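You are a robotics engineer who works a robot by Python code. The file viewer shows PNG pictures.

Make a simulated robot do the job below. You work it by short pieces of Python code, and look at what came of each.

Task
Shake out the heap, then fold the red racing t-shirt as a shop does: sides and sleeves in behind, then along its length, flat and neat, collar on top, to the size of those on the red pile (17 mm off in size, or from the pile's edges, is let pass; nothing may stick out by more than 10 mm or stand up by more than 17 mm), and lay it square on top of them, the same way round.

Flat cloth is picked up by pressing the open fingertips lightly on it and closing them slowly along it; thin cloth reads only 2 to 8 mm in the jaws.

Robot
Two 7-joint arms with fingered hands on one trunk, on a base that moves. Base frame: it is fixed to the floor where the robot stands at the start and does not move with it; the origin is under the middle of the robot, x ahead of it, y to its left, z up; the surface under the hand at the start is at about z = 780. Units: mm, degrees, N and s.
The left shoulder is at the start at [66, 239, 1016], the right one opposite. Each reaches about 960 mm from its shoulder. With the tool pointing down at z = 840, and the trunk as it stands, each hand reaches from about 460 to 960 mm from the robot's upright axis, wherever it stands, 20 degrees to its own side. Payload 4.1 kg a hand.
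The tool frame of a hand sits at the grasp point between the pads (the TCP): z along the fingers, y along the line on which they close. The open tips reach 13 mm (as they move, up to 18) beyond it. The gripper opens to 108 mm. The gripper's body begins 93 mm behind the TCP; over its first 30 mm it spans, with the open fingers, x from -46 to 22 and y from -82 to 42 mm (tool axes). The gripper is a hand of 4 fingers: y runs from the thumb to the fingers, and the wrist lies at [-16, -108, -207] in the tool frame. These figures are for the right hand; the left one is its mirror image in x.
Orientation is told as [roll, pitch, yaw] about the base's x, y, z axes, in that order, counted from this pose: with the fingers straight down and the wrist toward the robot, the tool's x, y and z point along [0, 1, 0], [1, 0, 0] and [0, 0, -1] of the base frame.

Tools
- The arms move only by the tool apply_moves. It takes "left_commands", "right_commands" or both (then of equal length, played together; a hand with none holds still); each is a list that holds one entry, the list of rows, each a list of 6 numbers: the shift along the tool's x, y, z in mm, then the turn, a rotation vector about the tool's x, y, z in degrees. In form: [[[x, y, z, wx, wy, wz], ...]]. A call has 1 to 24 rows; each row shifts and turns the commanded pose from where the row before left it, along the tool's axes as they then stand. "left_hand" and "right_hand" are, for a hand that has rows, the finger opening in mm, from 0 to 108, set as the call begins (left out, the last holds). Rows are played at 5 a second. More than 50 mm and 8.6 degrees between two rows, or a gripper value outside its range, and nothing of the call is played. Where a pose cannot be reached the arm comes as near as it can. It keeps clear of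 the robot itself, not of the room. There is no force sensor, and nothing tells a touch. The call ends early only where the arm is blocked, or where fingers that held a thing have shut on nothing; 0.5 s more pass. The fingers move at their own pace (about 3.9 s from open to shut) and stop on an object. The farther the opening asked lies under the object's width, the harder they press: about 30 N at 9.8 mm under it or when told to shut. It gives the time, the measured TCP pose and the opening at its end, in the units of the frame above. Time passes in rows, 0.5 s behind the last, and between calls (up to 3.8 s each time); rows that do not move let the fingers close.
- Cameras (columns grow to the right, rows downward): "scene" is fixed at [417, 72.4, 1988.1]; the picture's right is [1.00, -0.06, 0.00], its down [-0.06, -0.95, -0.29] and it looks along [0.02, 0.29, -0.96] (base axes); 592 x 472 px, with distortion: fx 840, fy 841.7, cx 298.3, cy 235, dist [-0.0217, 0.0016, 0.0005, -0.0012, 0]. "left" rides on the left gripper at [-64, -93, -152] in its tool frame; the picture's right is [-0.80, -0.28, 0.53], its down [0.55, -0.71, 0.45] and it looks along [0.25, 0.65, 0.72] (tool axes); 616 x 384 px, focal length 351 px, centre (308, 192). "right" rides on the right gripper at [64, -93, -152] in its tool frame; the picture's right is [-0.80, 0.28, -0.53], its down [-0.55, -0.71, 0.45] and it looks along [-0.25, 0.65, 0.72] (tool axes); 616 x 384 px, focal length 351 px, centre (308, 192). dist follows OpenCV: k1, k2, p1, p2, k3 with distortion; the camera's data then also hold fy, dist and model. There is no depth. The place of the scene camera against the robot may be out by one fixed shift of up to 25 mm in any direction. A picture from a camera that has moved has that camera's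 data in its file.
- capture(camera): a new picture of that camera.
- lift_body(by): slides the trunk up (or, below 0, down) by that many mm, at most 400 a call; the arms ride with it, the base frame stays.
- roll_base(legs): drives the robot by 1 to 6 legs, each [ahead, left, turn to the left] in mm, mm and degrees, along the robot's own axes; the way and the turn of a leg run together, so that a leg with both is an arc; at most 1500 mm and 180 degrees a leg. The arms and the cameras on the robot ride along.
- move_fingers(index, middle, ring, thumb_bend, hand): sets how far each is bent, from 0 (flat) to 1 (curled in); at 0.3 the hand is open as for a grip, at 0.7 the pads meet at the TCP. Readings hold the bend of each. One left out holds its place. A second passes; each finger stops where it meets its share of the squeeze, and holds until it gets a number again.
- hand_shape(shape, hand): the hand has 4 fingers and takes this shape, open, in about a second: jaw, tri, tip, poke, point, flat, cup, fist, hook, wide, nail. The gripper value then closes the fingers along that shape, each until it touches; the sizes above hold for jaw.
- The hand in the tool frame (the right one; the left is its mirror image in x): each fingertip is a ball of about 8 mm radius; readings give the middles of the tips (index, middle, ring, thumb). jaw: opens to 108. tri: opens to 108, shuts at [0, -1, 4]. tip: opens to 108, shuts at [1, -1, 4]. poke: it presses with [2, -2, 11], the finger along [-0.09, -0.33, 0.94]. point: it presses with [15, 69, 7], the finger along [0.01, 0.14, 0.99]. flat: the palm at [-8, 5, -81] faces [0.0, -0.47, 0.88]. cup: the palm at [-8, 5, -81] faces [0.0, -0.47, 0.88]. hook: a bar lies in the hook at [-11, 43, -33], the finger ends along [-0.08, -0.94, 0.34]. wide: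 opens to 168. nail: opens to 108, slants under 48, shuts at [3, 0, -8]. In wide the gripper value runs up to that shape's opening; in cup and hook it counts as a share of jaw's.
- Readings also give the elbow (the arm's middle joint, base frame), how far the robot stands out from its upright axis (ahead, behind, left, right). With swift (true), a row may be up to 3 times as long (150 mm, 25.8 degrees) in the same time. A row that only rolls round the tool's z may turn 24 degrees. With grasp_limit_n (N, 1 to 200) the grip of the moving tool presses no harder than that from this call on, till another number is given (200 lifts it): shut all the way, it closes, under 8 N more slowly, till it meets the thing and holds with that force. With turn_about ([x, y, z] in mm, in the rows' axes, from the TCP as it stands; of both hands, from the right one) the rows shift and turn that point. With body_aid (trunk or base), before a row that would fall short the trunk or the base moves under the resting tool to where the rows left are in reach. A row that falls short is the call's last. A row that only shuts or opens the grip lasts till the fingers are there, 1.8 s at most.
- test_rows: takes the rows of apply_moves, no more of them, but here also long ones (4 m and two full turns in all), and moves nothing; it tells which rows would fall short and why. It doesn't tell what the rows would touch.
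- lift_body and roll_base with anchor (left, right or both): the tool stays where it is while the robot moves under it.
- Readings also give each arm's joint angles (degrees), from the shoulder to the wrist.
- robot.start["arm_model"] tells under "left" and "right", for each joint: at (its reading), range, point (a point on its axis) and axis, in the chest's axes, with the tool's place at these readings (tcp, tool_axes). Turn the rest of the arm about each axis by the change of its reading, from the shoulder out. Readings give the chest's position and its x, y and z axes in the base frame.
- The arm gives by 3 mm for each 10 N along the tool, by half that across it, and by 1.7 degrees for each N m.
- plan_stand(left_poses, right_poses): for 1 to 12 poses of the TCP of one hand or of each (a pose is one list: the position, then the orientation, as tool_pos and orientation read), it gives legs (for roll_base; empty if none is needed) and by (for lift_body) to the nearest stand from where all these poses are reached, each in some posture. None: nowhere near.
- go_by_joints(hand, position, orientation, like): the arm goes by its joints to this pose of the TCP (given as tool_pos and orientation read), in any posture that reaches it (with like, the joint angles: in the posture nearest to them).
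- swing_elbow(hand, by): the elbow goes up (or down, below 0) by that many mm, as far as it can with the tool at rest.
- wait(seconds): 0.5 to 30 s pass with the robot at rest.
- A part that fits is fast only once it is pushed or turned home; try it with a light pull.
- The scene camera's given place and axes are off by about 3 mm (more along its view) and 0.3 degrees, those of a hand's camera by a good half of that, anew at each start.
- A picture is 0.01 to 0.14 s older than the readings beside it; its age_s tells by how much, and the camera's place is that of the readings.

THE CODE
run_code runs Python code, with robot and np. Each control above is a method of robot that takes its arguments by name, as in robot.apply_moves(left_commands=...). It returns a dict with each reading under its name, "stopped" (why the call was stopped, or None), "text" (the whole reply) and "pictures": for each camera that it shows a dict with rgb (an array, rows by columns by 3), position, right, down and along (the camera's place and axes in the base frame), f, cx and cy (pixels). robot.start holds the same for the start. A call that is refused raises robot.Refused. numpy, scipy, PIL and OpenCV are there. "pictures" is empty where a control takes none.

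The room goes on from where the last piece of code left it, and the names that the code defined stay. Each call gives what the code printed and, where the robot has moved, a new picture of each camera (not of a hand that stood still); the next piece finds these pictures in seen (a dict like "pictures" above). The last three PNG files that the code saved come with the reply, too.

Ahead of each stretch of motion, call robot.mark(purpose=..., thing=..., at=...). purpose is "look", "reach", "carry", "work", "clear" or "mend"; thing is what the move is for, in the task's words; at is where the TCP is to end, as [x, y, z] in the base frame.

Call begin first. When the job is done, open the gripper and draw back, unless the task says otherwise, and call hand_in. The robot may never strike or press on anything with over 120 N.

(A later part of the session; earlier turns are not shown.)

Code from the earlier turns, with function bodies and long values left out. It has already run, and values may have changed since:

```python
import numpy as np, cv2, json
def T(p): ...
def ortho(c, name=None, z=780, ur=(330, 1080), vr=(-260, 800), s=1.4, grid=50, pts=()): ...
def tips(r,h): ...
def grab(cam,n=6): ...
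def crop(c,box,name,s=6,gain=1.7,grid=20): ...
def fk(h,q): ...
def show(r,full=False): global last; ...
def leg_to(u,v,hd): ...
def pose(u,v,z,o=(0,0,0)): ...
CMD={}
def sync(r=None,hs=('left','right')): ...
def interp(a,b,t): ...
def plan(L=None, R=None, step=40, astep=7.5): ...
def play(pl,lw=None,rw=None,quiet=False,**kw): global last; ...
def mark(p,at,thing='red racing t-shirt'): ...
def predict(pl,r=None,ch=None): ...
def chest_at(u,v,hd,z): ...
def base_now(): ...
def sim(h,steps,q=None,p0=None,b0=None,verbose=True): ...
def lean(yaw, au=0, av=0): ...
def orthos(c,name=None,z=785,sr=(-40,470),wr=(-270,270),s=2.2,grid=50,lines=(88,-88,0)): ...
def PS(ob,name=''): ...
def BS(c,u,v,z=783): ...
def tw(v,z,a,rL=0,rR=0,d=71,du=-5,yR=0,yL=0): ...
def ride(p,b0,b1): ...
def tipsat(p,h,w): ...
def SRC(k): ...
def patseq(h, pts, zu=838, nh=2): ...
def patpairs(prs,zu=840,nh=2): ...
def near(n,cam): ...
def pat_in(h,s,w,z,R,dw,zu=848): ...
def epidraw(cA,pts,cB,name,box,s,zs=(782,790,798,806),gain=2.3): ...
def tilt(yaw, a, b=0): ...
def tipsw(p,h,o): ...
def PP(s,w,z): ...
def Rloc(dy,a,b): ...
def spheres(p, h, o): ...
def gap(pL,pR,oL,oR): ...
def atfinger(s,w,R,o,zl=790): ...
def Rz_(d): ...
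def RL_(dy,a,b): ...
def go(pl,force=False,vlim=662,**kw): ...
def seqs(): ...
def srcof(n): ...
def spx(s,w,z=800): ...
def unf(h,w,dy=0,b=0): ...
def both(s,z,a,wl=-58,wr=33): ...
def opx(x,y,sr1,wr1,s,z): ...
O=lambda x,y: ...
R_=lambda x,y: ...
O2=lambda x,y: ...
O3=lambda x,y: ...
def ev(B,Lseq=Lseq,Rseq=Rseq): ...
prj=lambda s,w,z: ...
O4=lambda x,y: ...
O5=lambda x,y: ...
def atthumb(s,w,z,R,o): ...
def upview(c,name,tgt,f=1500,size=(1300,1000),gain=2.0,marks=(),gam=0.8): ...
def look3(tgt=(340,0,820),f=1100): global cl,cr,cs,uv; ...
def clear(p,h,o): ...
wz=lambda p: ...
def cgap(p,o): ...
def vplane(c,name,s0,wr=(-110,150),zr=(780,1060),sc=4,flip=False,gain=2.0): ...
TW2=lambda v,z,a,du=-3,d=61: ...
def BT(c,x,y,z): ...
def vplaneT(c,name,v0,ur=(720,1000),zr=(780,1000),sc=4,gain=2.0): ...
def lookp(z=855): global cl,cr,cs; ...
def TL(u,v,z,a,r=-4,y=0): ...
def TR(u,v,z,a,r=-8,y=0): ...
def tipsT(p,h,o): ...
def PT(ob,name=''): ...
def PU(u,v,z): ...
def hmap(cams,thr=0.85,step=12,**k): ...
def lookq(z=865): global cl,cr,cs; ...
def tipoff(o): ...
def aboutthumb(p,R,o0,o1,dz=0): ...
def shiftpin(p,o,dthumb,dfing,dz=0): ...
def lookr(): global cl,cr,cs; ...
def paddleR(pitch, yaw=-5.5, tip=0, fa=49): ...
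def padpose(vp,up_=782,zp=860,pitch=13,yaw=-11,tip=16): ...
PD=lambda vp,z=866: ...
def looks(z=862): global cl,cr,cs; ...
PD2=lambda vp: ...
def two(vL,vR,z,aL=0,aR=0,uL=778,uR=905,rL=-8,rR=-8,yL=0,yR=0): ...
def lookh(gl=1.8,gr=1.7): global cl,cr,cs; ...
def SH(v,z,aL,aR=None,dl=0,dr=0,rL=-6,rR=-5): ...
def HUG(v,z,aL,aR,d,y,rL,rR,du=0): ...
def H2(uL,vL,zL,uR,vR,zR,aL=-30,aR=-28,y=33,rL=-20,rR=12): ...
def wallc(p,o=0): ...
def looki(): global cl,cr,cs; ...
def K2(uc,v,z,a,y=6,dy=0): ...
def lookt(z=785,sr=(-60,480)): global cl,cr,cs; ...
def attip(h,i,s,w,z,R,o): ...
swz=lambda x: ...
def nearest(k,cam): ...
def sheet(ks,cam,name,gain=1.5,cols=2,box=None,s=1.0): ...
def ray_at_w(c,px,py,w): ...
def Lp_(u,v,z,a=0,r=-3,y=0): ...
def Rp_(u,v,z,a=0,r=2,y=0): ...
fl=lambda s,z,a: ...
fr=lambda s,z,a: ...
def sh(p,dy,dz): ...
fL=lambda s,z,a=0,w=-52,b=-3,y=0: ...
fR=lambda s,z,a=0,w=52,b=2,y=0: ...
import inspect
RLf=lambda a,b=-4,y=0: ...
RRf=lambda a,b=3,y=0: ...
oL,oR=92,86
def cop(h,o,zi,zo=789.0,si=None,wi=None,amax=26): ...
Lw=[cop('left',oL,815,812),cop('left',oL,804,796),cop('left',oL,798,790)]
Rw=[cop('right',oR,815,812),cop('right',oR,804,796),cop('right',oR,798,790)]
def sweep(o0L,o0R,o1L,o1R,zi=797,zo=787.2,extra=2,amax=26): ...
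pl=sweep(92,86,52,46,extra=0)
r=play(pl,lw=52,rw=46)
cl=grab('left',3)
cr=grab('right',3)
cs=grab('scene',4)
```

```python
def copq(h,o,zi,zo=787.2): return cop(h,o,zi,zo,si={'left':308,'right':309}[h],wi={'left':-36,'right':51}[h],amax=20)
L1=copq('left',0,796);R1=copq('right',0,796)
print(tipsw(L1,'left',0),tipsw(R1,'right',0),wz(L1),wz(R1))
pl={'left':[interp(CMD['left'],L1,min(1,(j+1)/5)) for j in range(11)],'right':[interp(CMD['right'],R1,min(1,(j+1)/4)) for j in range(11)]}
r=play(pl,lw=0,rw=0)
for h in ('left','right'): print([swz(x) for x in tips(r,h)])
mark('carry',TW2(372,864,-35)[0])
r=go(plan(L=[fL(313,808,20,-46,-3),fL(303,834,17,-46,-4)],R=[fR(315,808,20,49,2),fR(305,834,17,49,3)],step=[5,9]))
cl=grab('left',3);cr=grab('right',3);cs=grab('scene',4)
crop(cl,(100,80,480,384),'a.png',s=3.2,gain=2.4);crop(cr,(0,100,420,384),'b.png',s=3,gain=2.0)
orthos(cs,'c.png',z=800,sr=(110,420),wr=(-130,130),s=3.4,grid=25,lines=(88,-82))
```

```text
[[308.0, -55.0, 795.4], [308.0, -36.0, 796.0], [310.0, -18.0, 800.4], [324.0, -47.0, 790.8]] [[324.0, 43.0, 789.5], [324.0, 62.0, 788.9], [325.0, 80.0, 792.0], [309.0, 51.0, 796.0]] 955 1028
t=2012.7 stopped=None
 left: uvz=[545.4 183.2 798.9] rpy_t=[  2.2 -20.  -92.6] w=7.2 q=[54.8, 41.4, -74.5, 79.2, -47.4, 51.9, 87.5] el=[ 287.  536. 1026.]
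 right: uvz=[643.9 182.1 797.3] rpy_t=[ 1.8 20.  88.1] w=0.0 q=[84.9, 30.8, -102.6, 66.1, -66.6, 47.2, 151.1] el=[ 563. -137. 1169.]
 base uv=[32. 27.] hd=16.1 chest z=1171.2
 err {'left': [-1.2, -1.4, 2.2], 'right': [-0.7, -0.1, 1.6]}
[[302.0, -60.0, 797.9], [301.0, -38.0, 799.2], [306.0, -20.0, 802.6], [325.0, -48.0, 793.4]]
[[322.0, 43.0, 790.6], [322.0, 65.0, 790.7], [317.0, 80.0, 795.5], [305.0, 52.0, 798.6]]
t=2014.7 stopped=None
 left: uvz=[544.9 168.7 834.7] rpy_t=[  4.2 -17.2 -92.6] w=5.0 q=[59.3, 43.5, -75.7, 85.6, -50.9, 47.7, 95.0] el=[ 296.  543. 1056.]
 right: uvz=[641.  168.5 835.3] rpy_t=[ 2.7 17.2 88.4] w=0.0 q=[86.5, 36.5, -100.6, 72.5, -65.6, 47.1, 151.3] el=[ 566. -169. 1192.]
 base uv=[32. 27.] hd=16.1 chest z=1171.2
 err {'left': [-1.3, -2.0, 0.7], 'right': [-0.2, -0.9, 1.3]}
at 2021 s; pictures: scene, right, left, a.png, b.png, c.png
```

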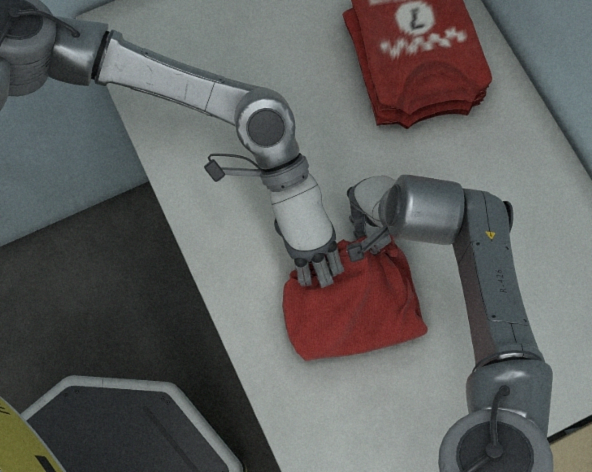

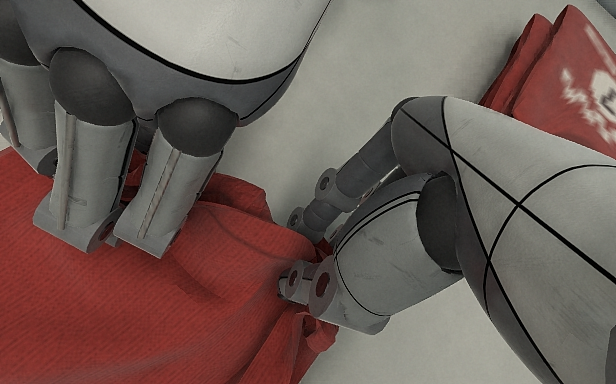

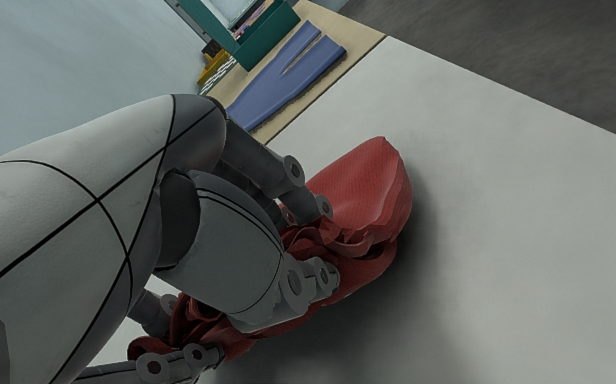

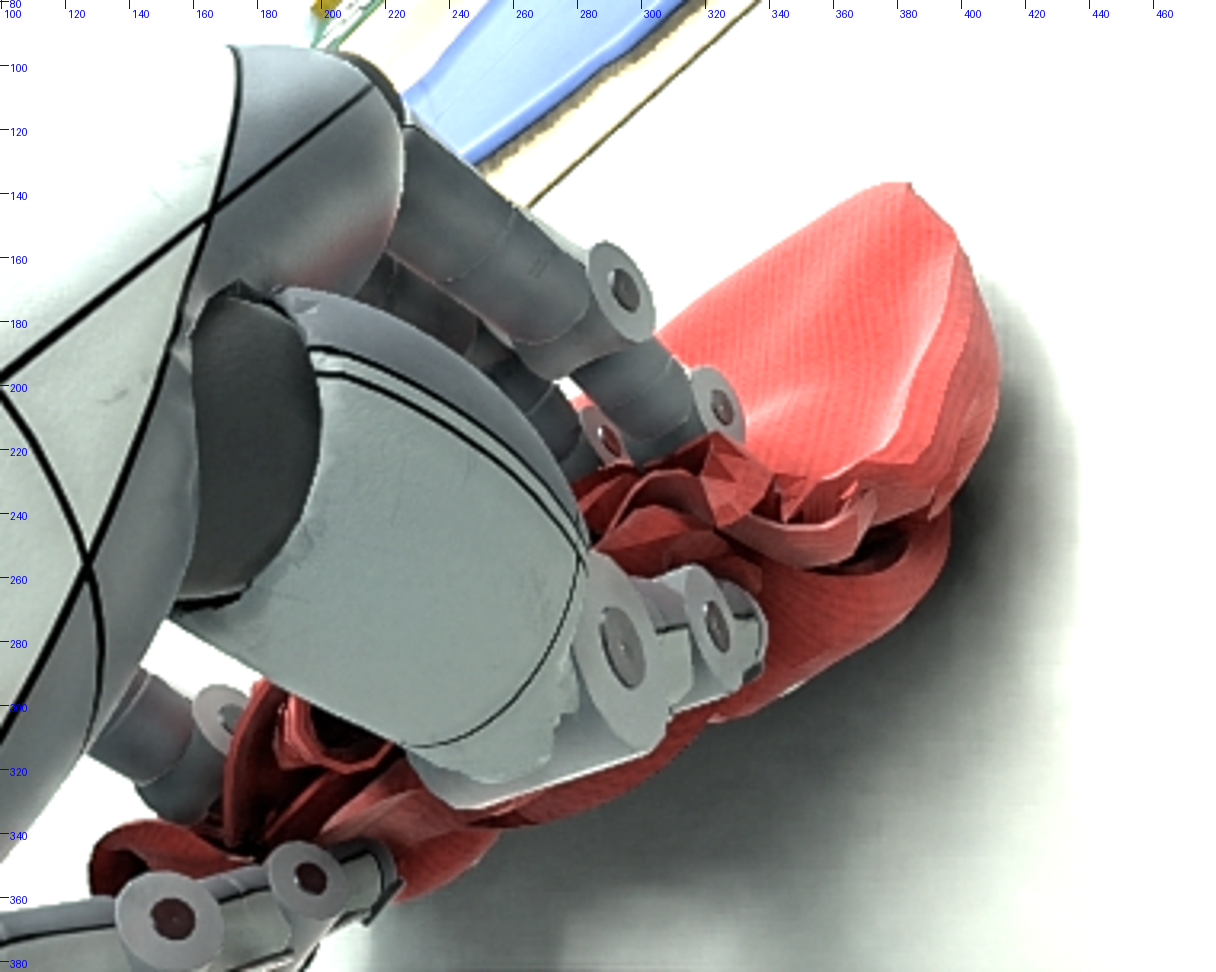

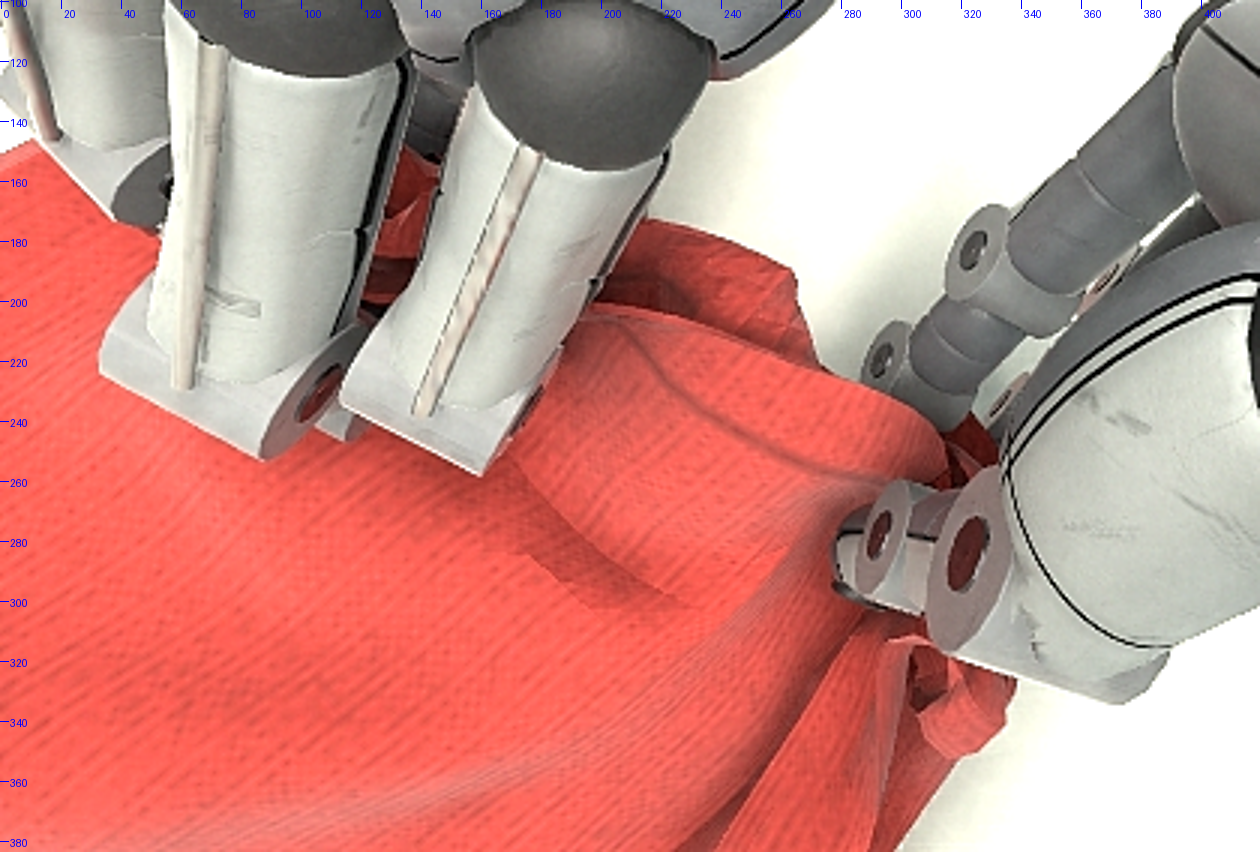

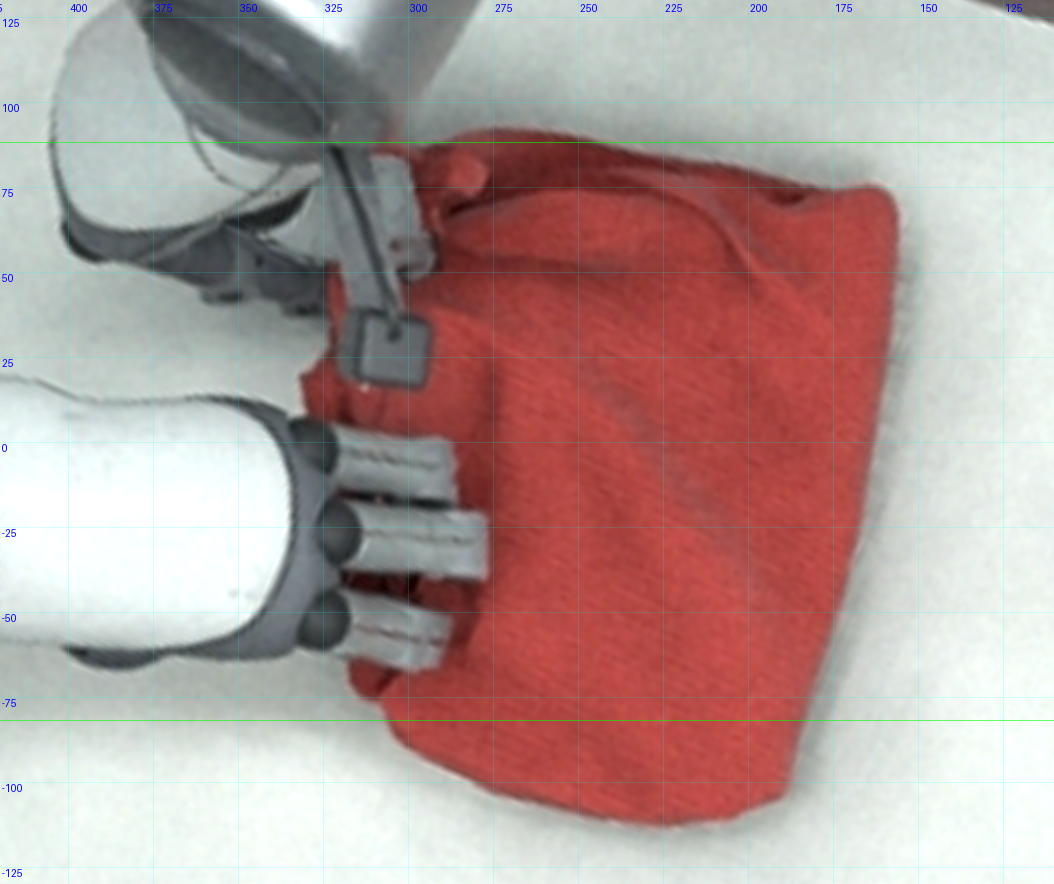

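```python
S=[(288,864,13),(262,894,9),(232,916,5),(207,936,1),(198,962,-3)]
Lw=[fL(s+2*i,z,a,-48-1.2*i,-4) for i,(s,z,a) in enumerate(S)];Rw=[fR(s-1*i,z,a,48-1.2*i,3) for i,(s,z,a) in enumerate(S)]
pl=plan(L=Lw,R=Rw,step=[11,13,13,11,9]);predict(pl)
r=go(pl)
cl=grab('left',3);cr=grab('right',3);cs=grab('scene',4)
crop(cl,(0,0,616,384),'a.png',s=2,gain=2.2);crop(cr,(0,0,616,384),'b.png',s=2,gain=1.7);crop(cs,(220,200,500,440),'c.png',s=3.5,gain=1.8)
```

```text
left q [ 91.  36. -87.  93. -63.  48. 133.] elbow [ 389.  462. 1226.] vmax 541.0 zmin 1063.0 err 0.0
right q [ 80.  66. -87.  96. -56.  42. 138.] elbow [ 520. -360. 1221.] vmax -177.0 zmin 1190.0 err 0.0
t=2030.2 stopped=None
 left: uvz=[535.4  71.  963. ] rpy_t=[  3.9   2.7 -91.9] w=2.2 q=[91.2, 36.3, -87.4, 93.4, -62.7, 47.2, 134.0] el=[ 386.  462. 1230.]
 right: uvz=[630.9  56.5 963. ] rpy_t=[ 2.8 -3.  88.1] w=0.0 q=[79.8, 66.7, -86.6, 97.0, -56.3, 41.6, 137.9] el=[ 514. -363. 1224.]
 base uv=[32. 27.] hd=16.1 chest z=1171.2
 err {'left': [-0.6, -2.9, 1.0], 'right': [-0.6, -2.1, 1.0]}
at 2031 s; pictures: scene, right, left, a.png, b.png, c.png
```

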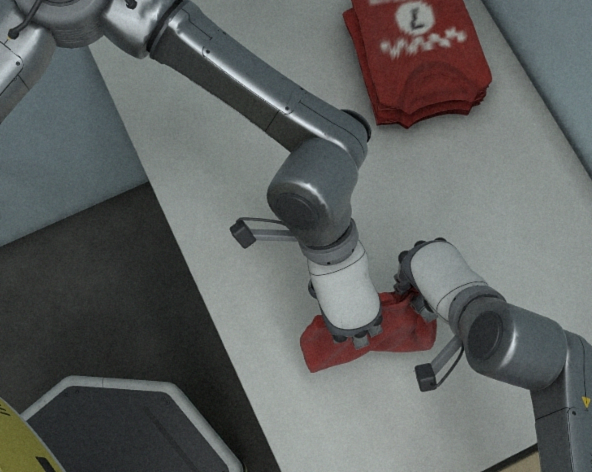

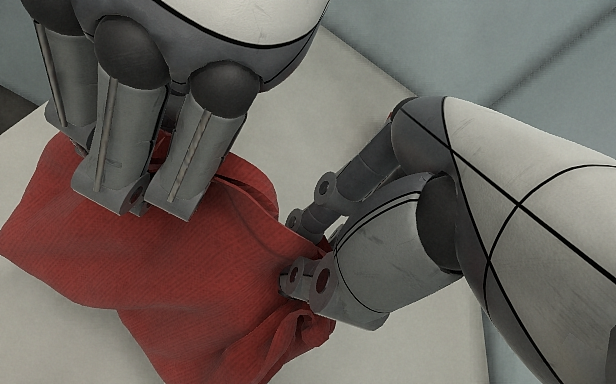

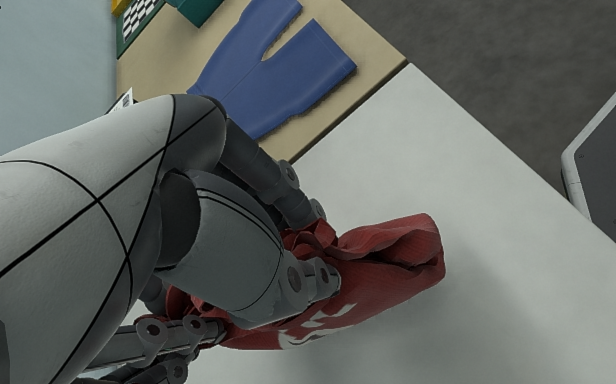

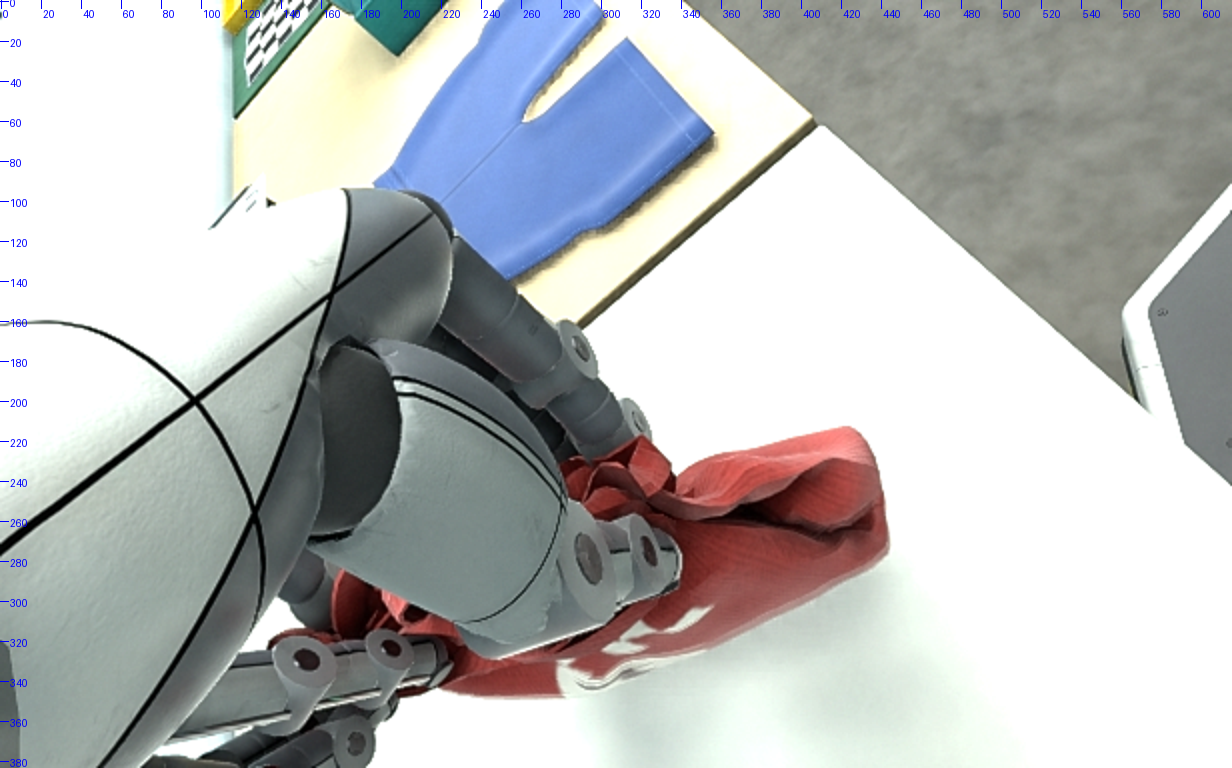

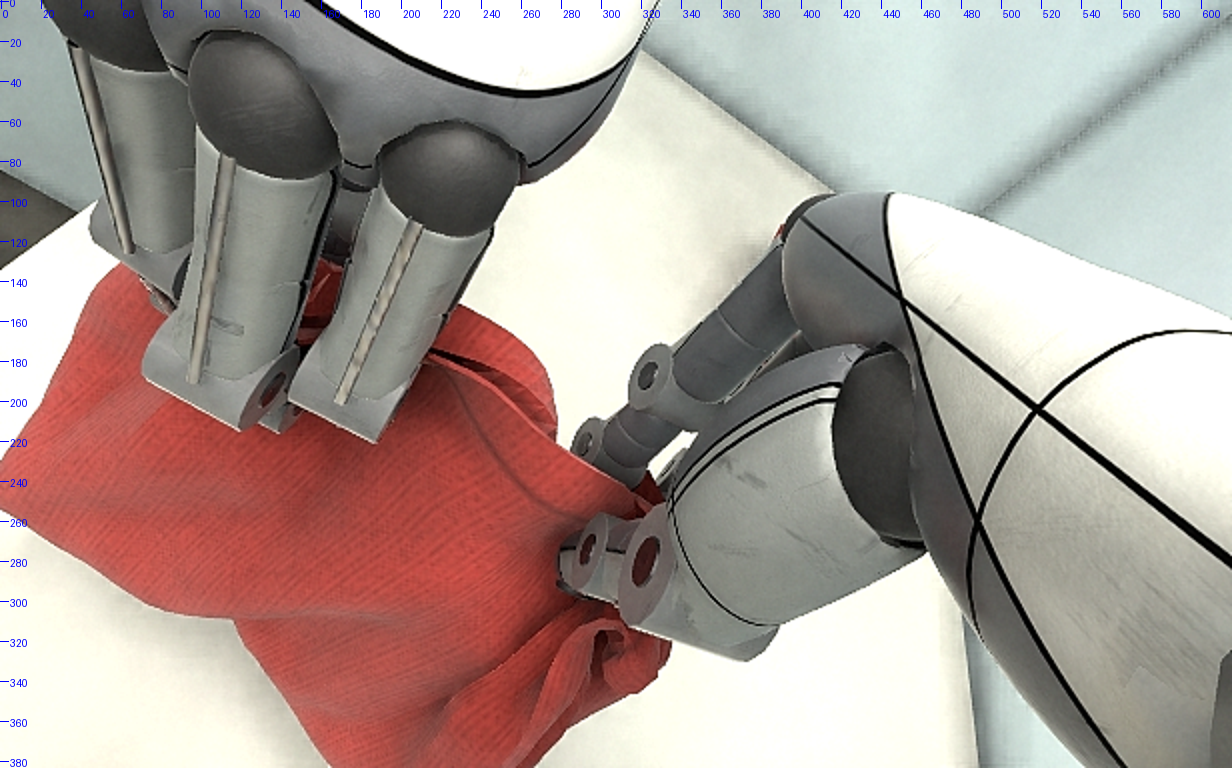

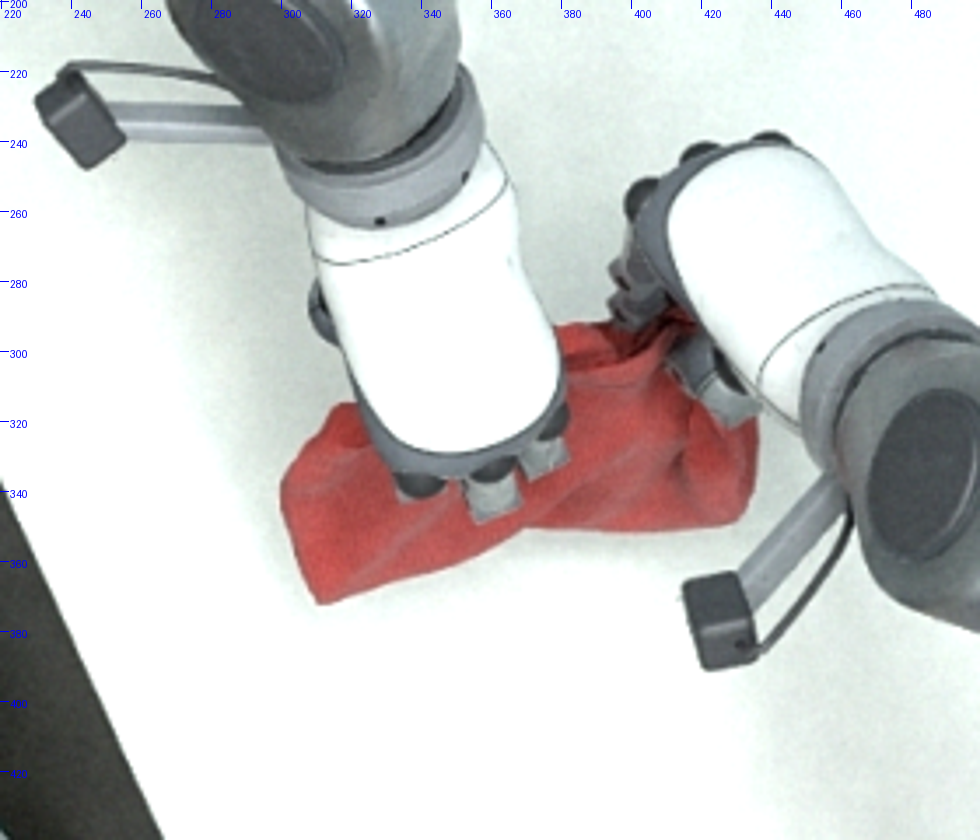

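```python
PS([(cl,424,213),(cs,311,372)],'near corner hem side')
PS([(cl,424,213),(cs,311,372),(cr,-2,246)],'near corner 3')
PS([(cr,116,309),(cs,369,350)],'mid notch')
for z in (800,820,840,860): print(z,np.round(BS(cs,430,349,z)),np.round(BS(cs,436,325,z)),np.round(BS(cl,443,275,z)),np.round(BS(cs,299,340,z)))
ortho(cs,'c.png',z=838,ur=(720,990),vr=(280,600),s=3.6,grid=20)
crop(cl,(200,190,460,370),'a.png',s=5,gain=2.3)
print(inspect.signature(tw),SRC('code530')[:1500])
```

```text
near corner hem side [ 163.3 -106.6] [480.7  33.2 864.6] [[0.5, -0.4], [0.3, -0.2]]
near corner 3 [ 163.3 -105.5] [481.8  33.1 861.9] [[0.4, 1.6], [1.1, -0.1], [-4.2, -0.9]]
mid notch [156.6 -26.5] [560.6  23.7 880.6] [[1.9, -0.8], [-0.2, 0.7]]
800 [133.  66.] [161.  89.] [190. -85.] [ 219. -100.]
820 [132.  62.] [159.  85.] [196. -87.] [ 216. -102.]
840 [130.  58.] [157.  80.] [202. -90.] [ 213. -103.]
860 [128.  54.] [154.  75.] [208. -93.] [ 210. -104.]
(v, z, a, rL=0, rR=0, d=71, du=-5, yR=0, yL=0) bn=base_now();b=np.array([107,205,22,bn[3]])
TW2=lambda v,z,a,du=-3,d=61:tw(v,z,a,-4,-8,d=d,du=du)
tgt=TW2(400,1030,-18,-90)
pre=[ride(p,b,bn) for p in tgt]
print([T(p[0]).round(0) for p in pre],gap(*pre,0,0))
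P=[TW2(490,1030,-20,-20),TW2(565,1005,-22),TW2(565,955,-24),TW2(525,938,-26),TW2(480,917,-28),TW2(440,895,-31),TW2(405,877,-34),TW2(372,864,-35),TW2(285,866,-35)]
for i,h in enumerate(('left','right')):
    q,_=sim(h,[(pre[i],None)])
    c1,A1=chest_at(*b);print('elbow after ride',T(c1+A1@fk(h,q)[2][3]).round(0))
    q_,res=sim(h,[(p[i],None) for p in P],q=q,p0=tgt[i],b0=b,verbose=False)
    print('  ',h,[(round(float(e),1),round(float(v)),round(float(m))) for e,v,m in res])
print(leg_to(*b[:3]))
at 2031 s; pictures: c.png, a.png
```

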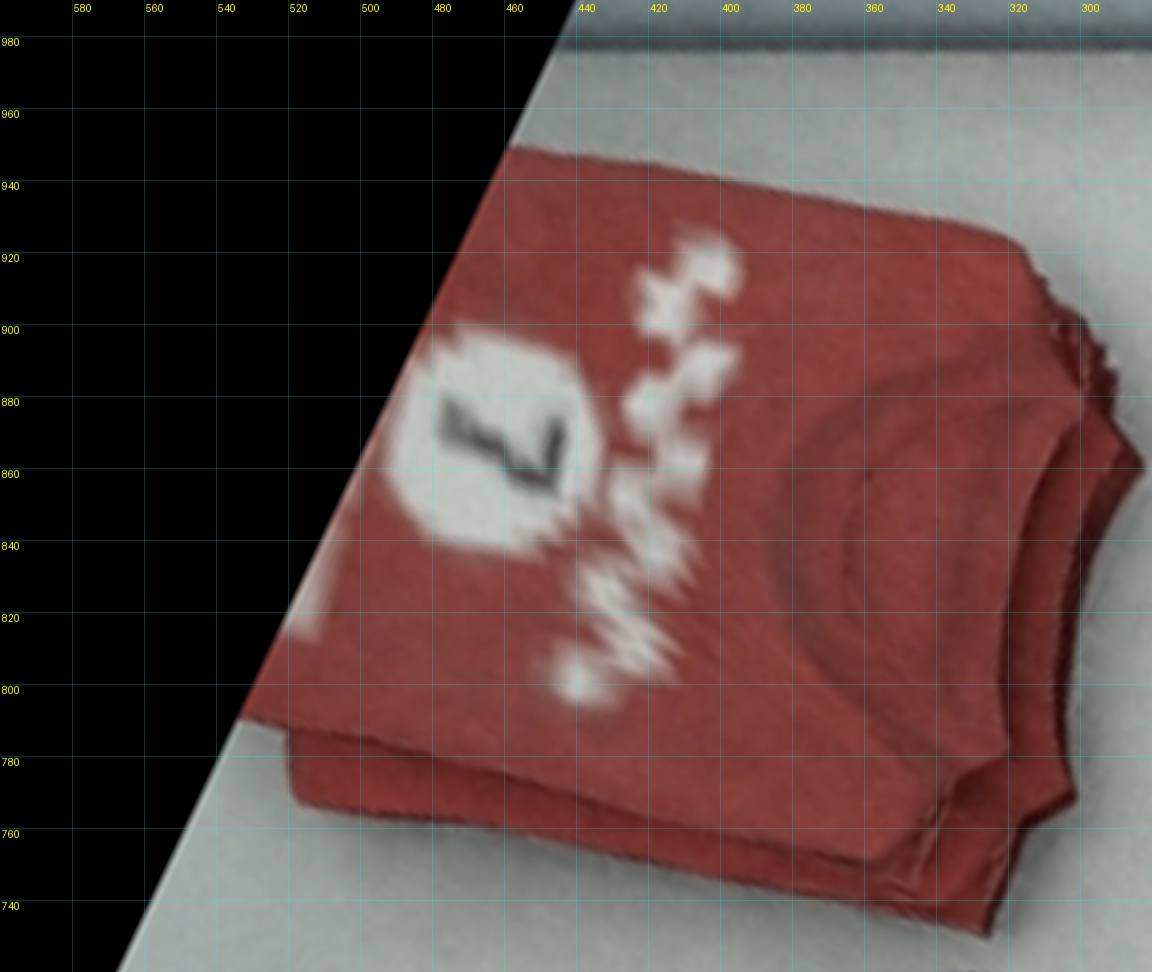

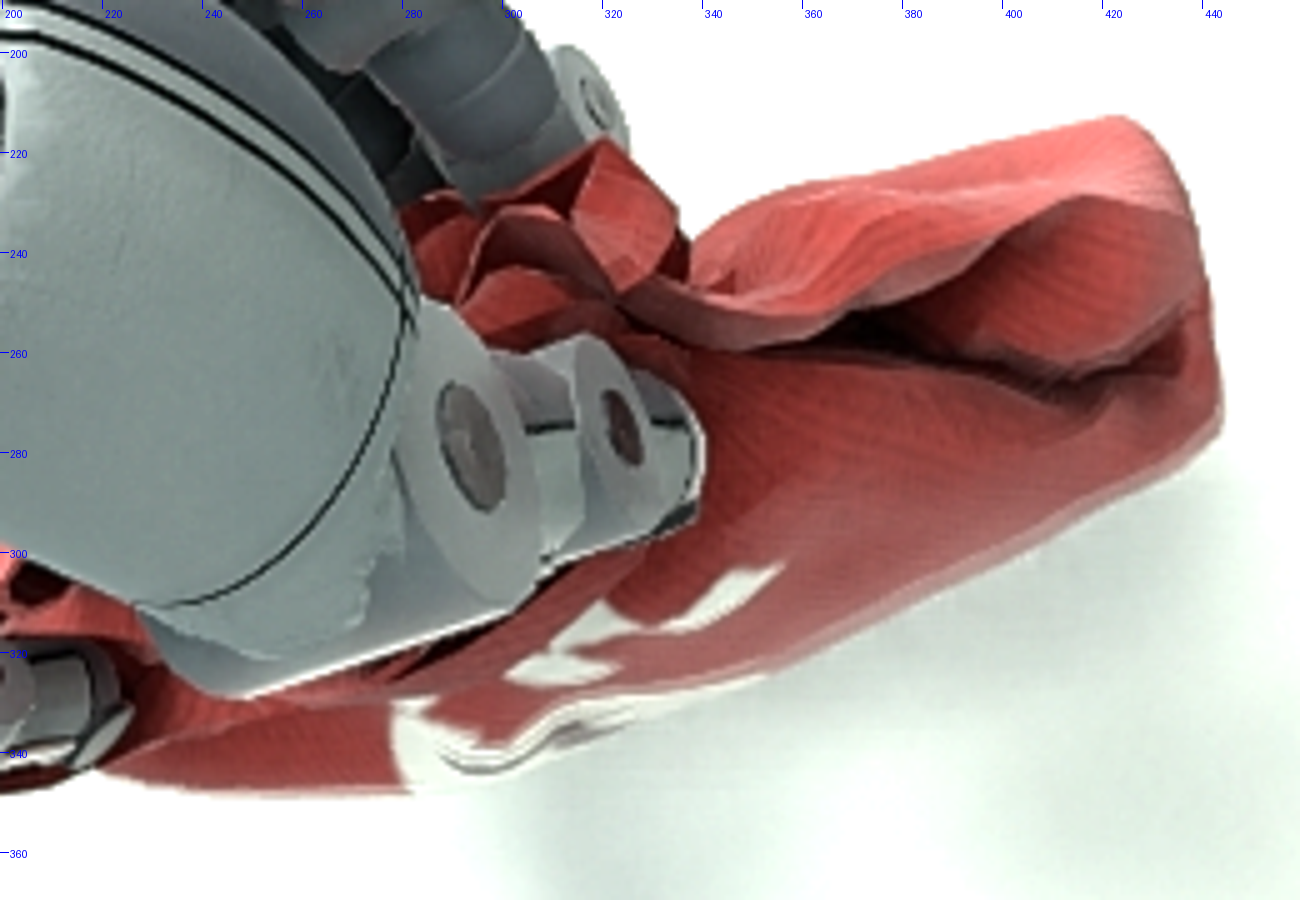

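```python
for n,p in [('band end',(352,305)),('band',(318,312)),('band2',(310,323)),('roundel top',(282,335)),('7',(297,342)),('7 foot',(322,332)),('bottom',(350,325)),('corner',(443,275)),('sil',(400,297))]:
    print(n,[(z,)+tuple(np.round(BS(cl,*p,z),0)[:2].tolist()) for z in (930,910,890,870,850,830,815)])
print(swz(CMD['left'][0]),swz(CMD['right'][0]),swz(cl['position']),swz(cr['position']))
```

```text
band end [(930, 219.0, -50.0), (910, 212.0, -42.0), (890, 205.0, -33.0), (870, 197.0, -25.0), (850, 190.0, -16.0), (830, 182.0, -8.0), (815, 177.0, -1.0)]
band [(930, 212.0, -28.0), (910, 204.0, -17.0), (890, 196.0, -6.0), (870, 188.0, 5.0), (850, 180.0, 16.0), (830, 171.0, 27.0), (815, 165.0, 35.0)]
band2 [(930, 216.0, -20.0), (910, 208.0, -8.0), (890, 200.0, 3.0), (870, 192.0, 15.0), (850, 184.0, 27.0), (830, 176.0, 38.0), (815, 170.0, 47.0)]
roundel top [(930, 213.0, 2.0), (910, 205.0, 16.0), (890, 196.0, 30.0), (870, 188.0, 44.0), (850, 180.0, 58.0), (830, 172.0, 72.0), (815, 166.0, 83.0)]
7 [(930, 221.0, -7.0), (910, 214.0, 6.0), (890, 207.0, 19.0), (870, 200.0, 32.0), (850, 192.0, 45.0), (830, 185.0, 58.0), (815, 180.0, 68.0)]
7 foot [(930, 224.0, -26.0), (910, 217.0, -15.0), (890, 210.0, -4.0), (870, 203.0, 7.0), (850, 196.0, 18.0), (830, 189.0, 29.0), (815, 184.0, 38.0)]
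bottom [(930, 229.0, -44.0), (910, 222.0, -35.0), (890, 216.0, -26.0), (870, 209.0, -17.0), (850, 203.0, -8.0), (830, 196.0, 1.0), (815, 191.0, 8.0)]
corner [(930, 230.0, -103.0), (910, 224.0, -100.0), (890, 218.0, -97.0), (870, 212.0, -94.0), (850, 205.0, -92.0), (830, 199.0, -89.0), (815, 194.0, -87.0)]
sil [(930, 229.0, -77.0), (910, 223.0, -72.0), (890, 216.0, -66.0), (870, 210.0, -61.0), (850, 203.0, -55.0), (830, 197.0, -50.0), (815, 192.0, -46.0)]
[206.0, -53.0, 962.0] [194.0, 43.0, 962.0] [288.0, -128.0, 1114.6] [91.0, -14.0, 1112.7]
at 2031 s; pictures: none, as the robot has not moved
```

```python
PO=np.array([832.5,311.]);PA=11.0
def pf(p,q):
    a=np.radians(PA);return PO+p*np.array([np.sin(a),np.cos(a)])+q*np.array([np.cos(a),-np.sin(a)])
def topq(x):
    a=np.radians(PA);t=T(x);d=t[:2]-PO;return [round(float(d@[np.sin(a),np.cos(a)]),1),round(float(d@[np.cos(a),-np.sin(a)]),1),round(float(t[2]),1)]
def PLp(p,q,z,a,r=-4,y=0): u,v=pf(p,q);return pose(u,v,z,lean(-90-PA+y,r,a))
def PRp(p,q,z,a,r=-2,y=0): u,v=pf(p,q);return pose(u,v,z,lean(90-PA+y,r,a))
def pair(p,z,a,th,q=0,off=9.5,y=0):
    t=np.radians(th);dp,dz=off*np.sin(t),-off*np.cos(t)
    return PLp(p+dp,q-45,z+dz,a,-4,y),PRp(p-dp,q+48,z-dz,a,-1,y)
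print(T(fL(0,0,0,0,-4)[1][:,2]+0)[:3] if False else '',gap(*pair(100,900,-35,60),0,0),gap(*pair(90,868,-40,88),0,0),gap(*pair(190,980,-25,15),0,0))
bn=base_now()
PATH=[(150,1020,-20,5),(188,990,-28,15),(170,968,-32,30),(146,952,-35,42),(114,922,-38,62),(97,892,-40,78),(90,868,-42,88),(-20,868,-30,90)]
for b in [(107,205,22,bn[3]),(107,170,16,bn[3]),(107,200,14,bn[3]),(100,230,14,bn[3])]:
    b=np.array(b,float);tgt=pair(70,1020,-14,0,q=-60);pre=[ride(p,b,bn) for p in tgt]
    print(b,[swz(p[0]) for p in pre],leg_to(*b[:3]))
    for i,h in enumerate(('left','right')):
        q,res0=sim(h,[(pre[i],None)],verbose=False)
        c1,A1=chest_at(*b)
        q_,res=sim(h,[(pair(*x)[i],None) for x in PATH],q=q,p0=tgt[i],b0=b,verbose=False)
        print('  ',h,T(c1+A1@fk(h,q)[2][3]).round(0),[(round(float(e),1),round(float(v)),round(float(m))) for e,v,m in res0+res])
```

```text
(22, 30, 6) (24, 30, 6) (22, 30, 6)
[ 107.   205.    22.  1171.2] [[293.0, 92.0, 1010.5], [269.0, 182.0, 1029.5]] [129.40525588802248, 143.5525819142073, 5.899999999999999]
   left [ 461.  589. 1235.] [(0.0, 454, 34), (14.1, 544, 0), (19.9, 512, 0), (16.6, 495, 0), (13.7, 477, 0), (12.3, 455, 0), (13.9, 442, 0), (16.8, 434, 0), (13.2, 424, 0)]
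   right [ 653.  -59. 1213.] [(0.0, -291, 34), (0.0, 42, 42), (0.0, 73, 35), (0.0, 44, 41), (0.0, 14, 45), (0.0, -16, 49), (0.0, -23, 48), (0.0, -19, 45), (0.0, -59, 52)]
[ 107.   170.    16.  1171.2] [[395.0, 72.0, 1010.5], [380.0, 164.0, 1029.5]] [111.98452996903012, 116.42636172836556, -0.10000000000000142]
   left [ 466.  599. 1241.] [(0.0, 475, 36), (0.0, 567, 9), (1.9, 495, 0), (0.0, 487, 1), (0.0, 474, 1), (0.0, 454, 0), (0.0, 440, 0), (0.0, 430, 0), (0.0, 425, 3)]
   right [ 641.  -52. 1205.] [(0.0, -194, 33), (0.0, 90, 17), (0.5, 121, 7), (0.0, 76, 20), (0.0, 39, 27), (0.0, 0, 32), (0.0, -12, 34), (0.0, -10, 35), (0.0, -48, 30)]
[ 107.   200.    14.  1171.2] [[386.0, 65.0, 1010.5], [375.0, 157.0, 1029.5]] [117.73198607157629, 147.34224894266404, -2.1000000000000014]
   left [ 478.  620. 1244.] [(0.0, 475, 38), (0.0, 594, 21), (0.0, 529, 15), (0.0, 525, 19), (0.0, 515, 23), (0.0, 496, 24), (0.0, 479, 23), (0.0, 462, 20), (0.0, 461, 23)]
   right [ 633.  -46. 1203.] [(0.0, -199, 34), (0.0, 89, 21), (0.3, 131, 12), (0.0, 75, 31), (0.0, 35, 39), (0.0, -3, 45), (0.0, -12, 44), (0.0, -7, 40), (0.0, -51, 49)]
[ 100.   230.    14.  1171.2] [[357.0, 74.0, 1010.5], [346.0, 166.0, 1029.5]] [118.762002822468, 178.13259337462557, -2.1000000000000014]
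   left [ 482.  627. 1243.] [(0.0, 465, 38), (0.0, 599, 16), (0.0, 519, 6), (0.0, 519, 12), (0.0, 509, 15), (0.0, 487, 16), (0.0, 465, 12), (0.0, 439, 5), (0.0, 445, 12)]
   right [ 623.  -38. 1201.] [(0.0, -222, 35), (0.0, 91, 25), (0.1, 154, 8), (0.0, 97, 22), (0.0, 58, 30), (0.0, 24, 35), (0.0, 18, 34), (0.0, 28, 30), (0.0, -21, 39)]
at 2031 s; pictures: none, as the robot has not moved
```

```python
b=np.array([107,198,14,bn[3]]);tgt=pair(70,1022,-22,0,q=-50);pre=[ride(p,b,bn) for p in tgt]
ok=True
for i,h in enumerate(('left','right')):
    q,res0=sim(h,[(pre[i],None)],verbose=False);c1,A1=chest_at(*b)
    q_,res=sim(h,[(pair(*x)[i],None) for x in PATH],q=q,p0=tgt[i],b0=b,verbose=False)
    e=T(c1+A1@fk(h,q)[2][3]);print(h,e.round(0),[(round(float(e_),1),round(float(v)),round(float(m))) for e_,v,m in res0+res]);ok&=e[1]<625
mid=[interp(CMD[h],pre[i],.3) for i,h in enumerate(('left','right'))];mid=[(np.array([m[0][0],m[0][1],992.+10*i]),m[1]) for i,m in enumerate(mid)]
pl=plan(L=[mid[0],pre[0]],R=[mid[1],pre[1]],step=[15,18],astep=4);print(len(pl['left']),min(gap(a,c,0,0)[0] for a,c in zip(pl['left'],pl['right'])))
if ok:
    mark('carry',pair(90,868,-42,88)[1])
    r=go(pl)
    r=robot.roll_base(legs=[leg_to(*b[:3])]);show(r);sync()
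    cl=grab('left',3);cr=grab('right',3);cs=grab('scene',4)
    crop(cl,(0,0,616,384),'a.png',s=2,gain=1.8);crop(cr,(0,0,616,384),'b.png',s=2,gain=1.6);crop(cs,(260,0,560,240),'c.png',s=4,gain=1.7)
```

```text
left [ 489.  588. 1259.] [(0.0, 464, 35), (0.0, 577, 21), (0.0, 527, 14), (0.0, 524, 19), (0.0, 514, 23), (0.0, 495, 24), (0.0, 478, 23), (0.0, 462, 20), (0.0, 461, 24)]
right [ 631.  -62. 1171.] [(0.0, -213, 36), (0.0, 90, 20), (0.3, 129, 13), (0.0, 75, 32), (0.0, 35, 40), (0.0, -2, 46), (0.0, -12, 45), (0.0, -8, 41), (0.0, -51, 47)]
15 22
t=2035.5 stopped=None
 left: uvz=[ 669.1  248.2 1013.5] rpy_t=[ -0.4  22.1 -99.1] w=0.0 q=[97.2, 33.4, -91.0, 56.7, -57.3, 79.8, 103.3] el=[ 396.  433. 1262.]
 right: uvz=[ 760.3  235.3 1032.5] rpy_t=[  3.2 -21.8  80.4] w=0.0 q=[79.9, 42.8, -76.3, 64.3, -43.6, 37.7, 128.1] el=[ 563. -220. 1176.]
 base uv=[32. 27.] hd=16.1 chest z=1171.2
 err {'left': [-0.3, -2.3, 1.0], 'right': [-1.0, -0.8, 1.0]}
t=2038.0 stopped=None
 left: uvz=[ 752.3  395.9 1013.8] rpy_t=[  -0.4   22.2 -101.2] w=0.0 q=[97.2, 33.4, -91.0, 56.7, -57.3, 79.8, 103.4] el=[ 486.  591. 1262.]
 right: uvz=[ 843.   380.2 1032.6] rpy_t=[  3.2 -21.9  78.3] w=0.0 q=[79.9, 42.8, -76.3, 64.4, -43.6, 37.7, 128.1] el=[ 629.  -68. 1176.]
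 base uv=[104. 195.] hd=13.9 chest z=1171.2
at 2039 s; pictures: scene, right, left, a.png, b.png, c.png
```

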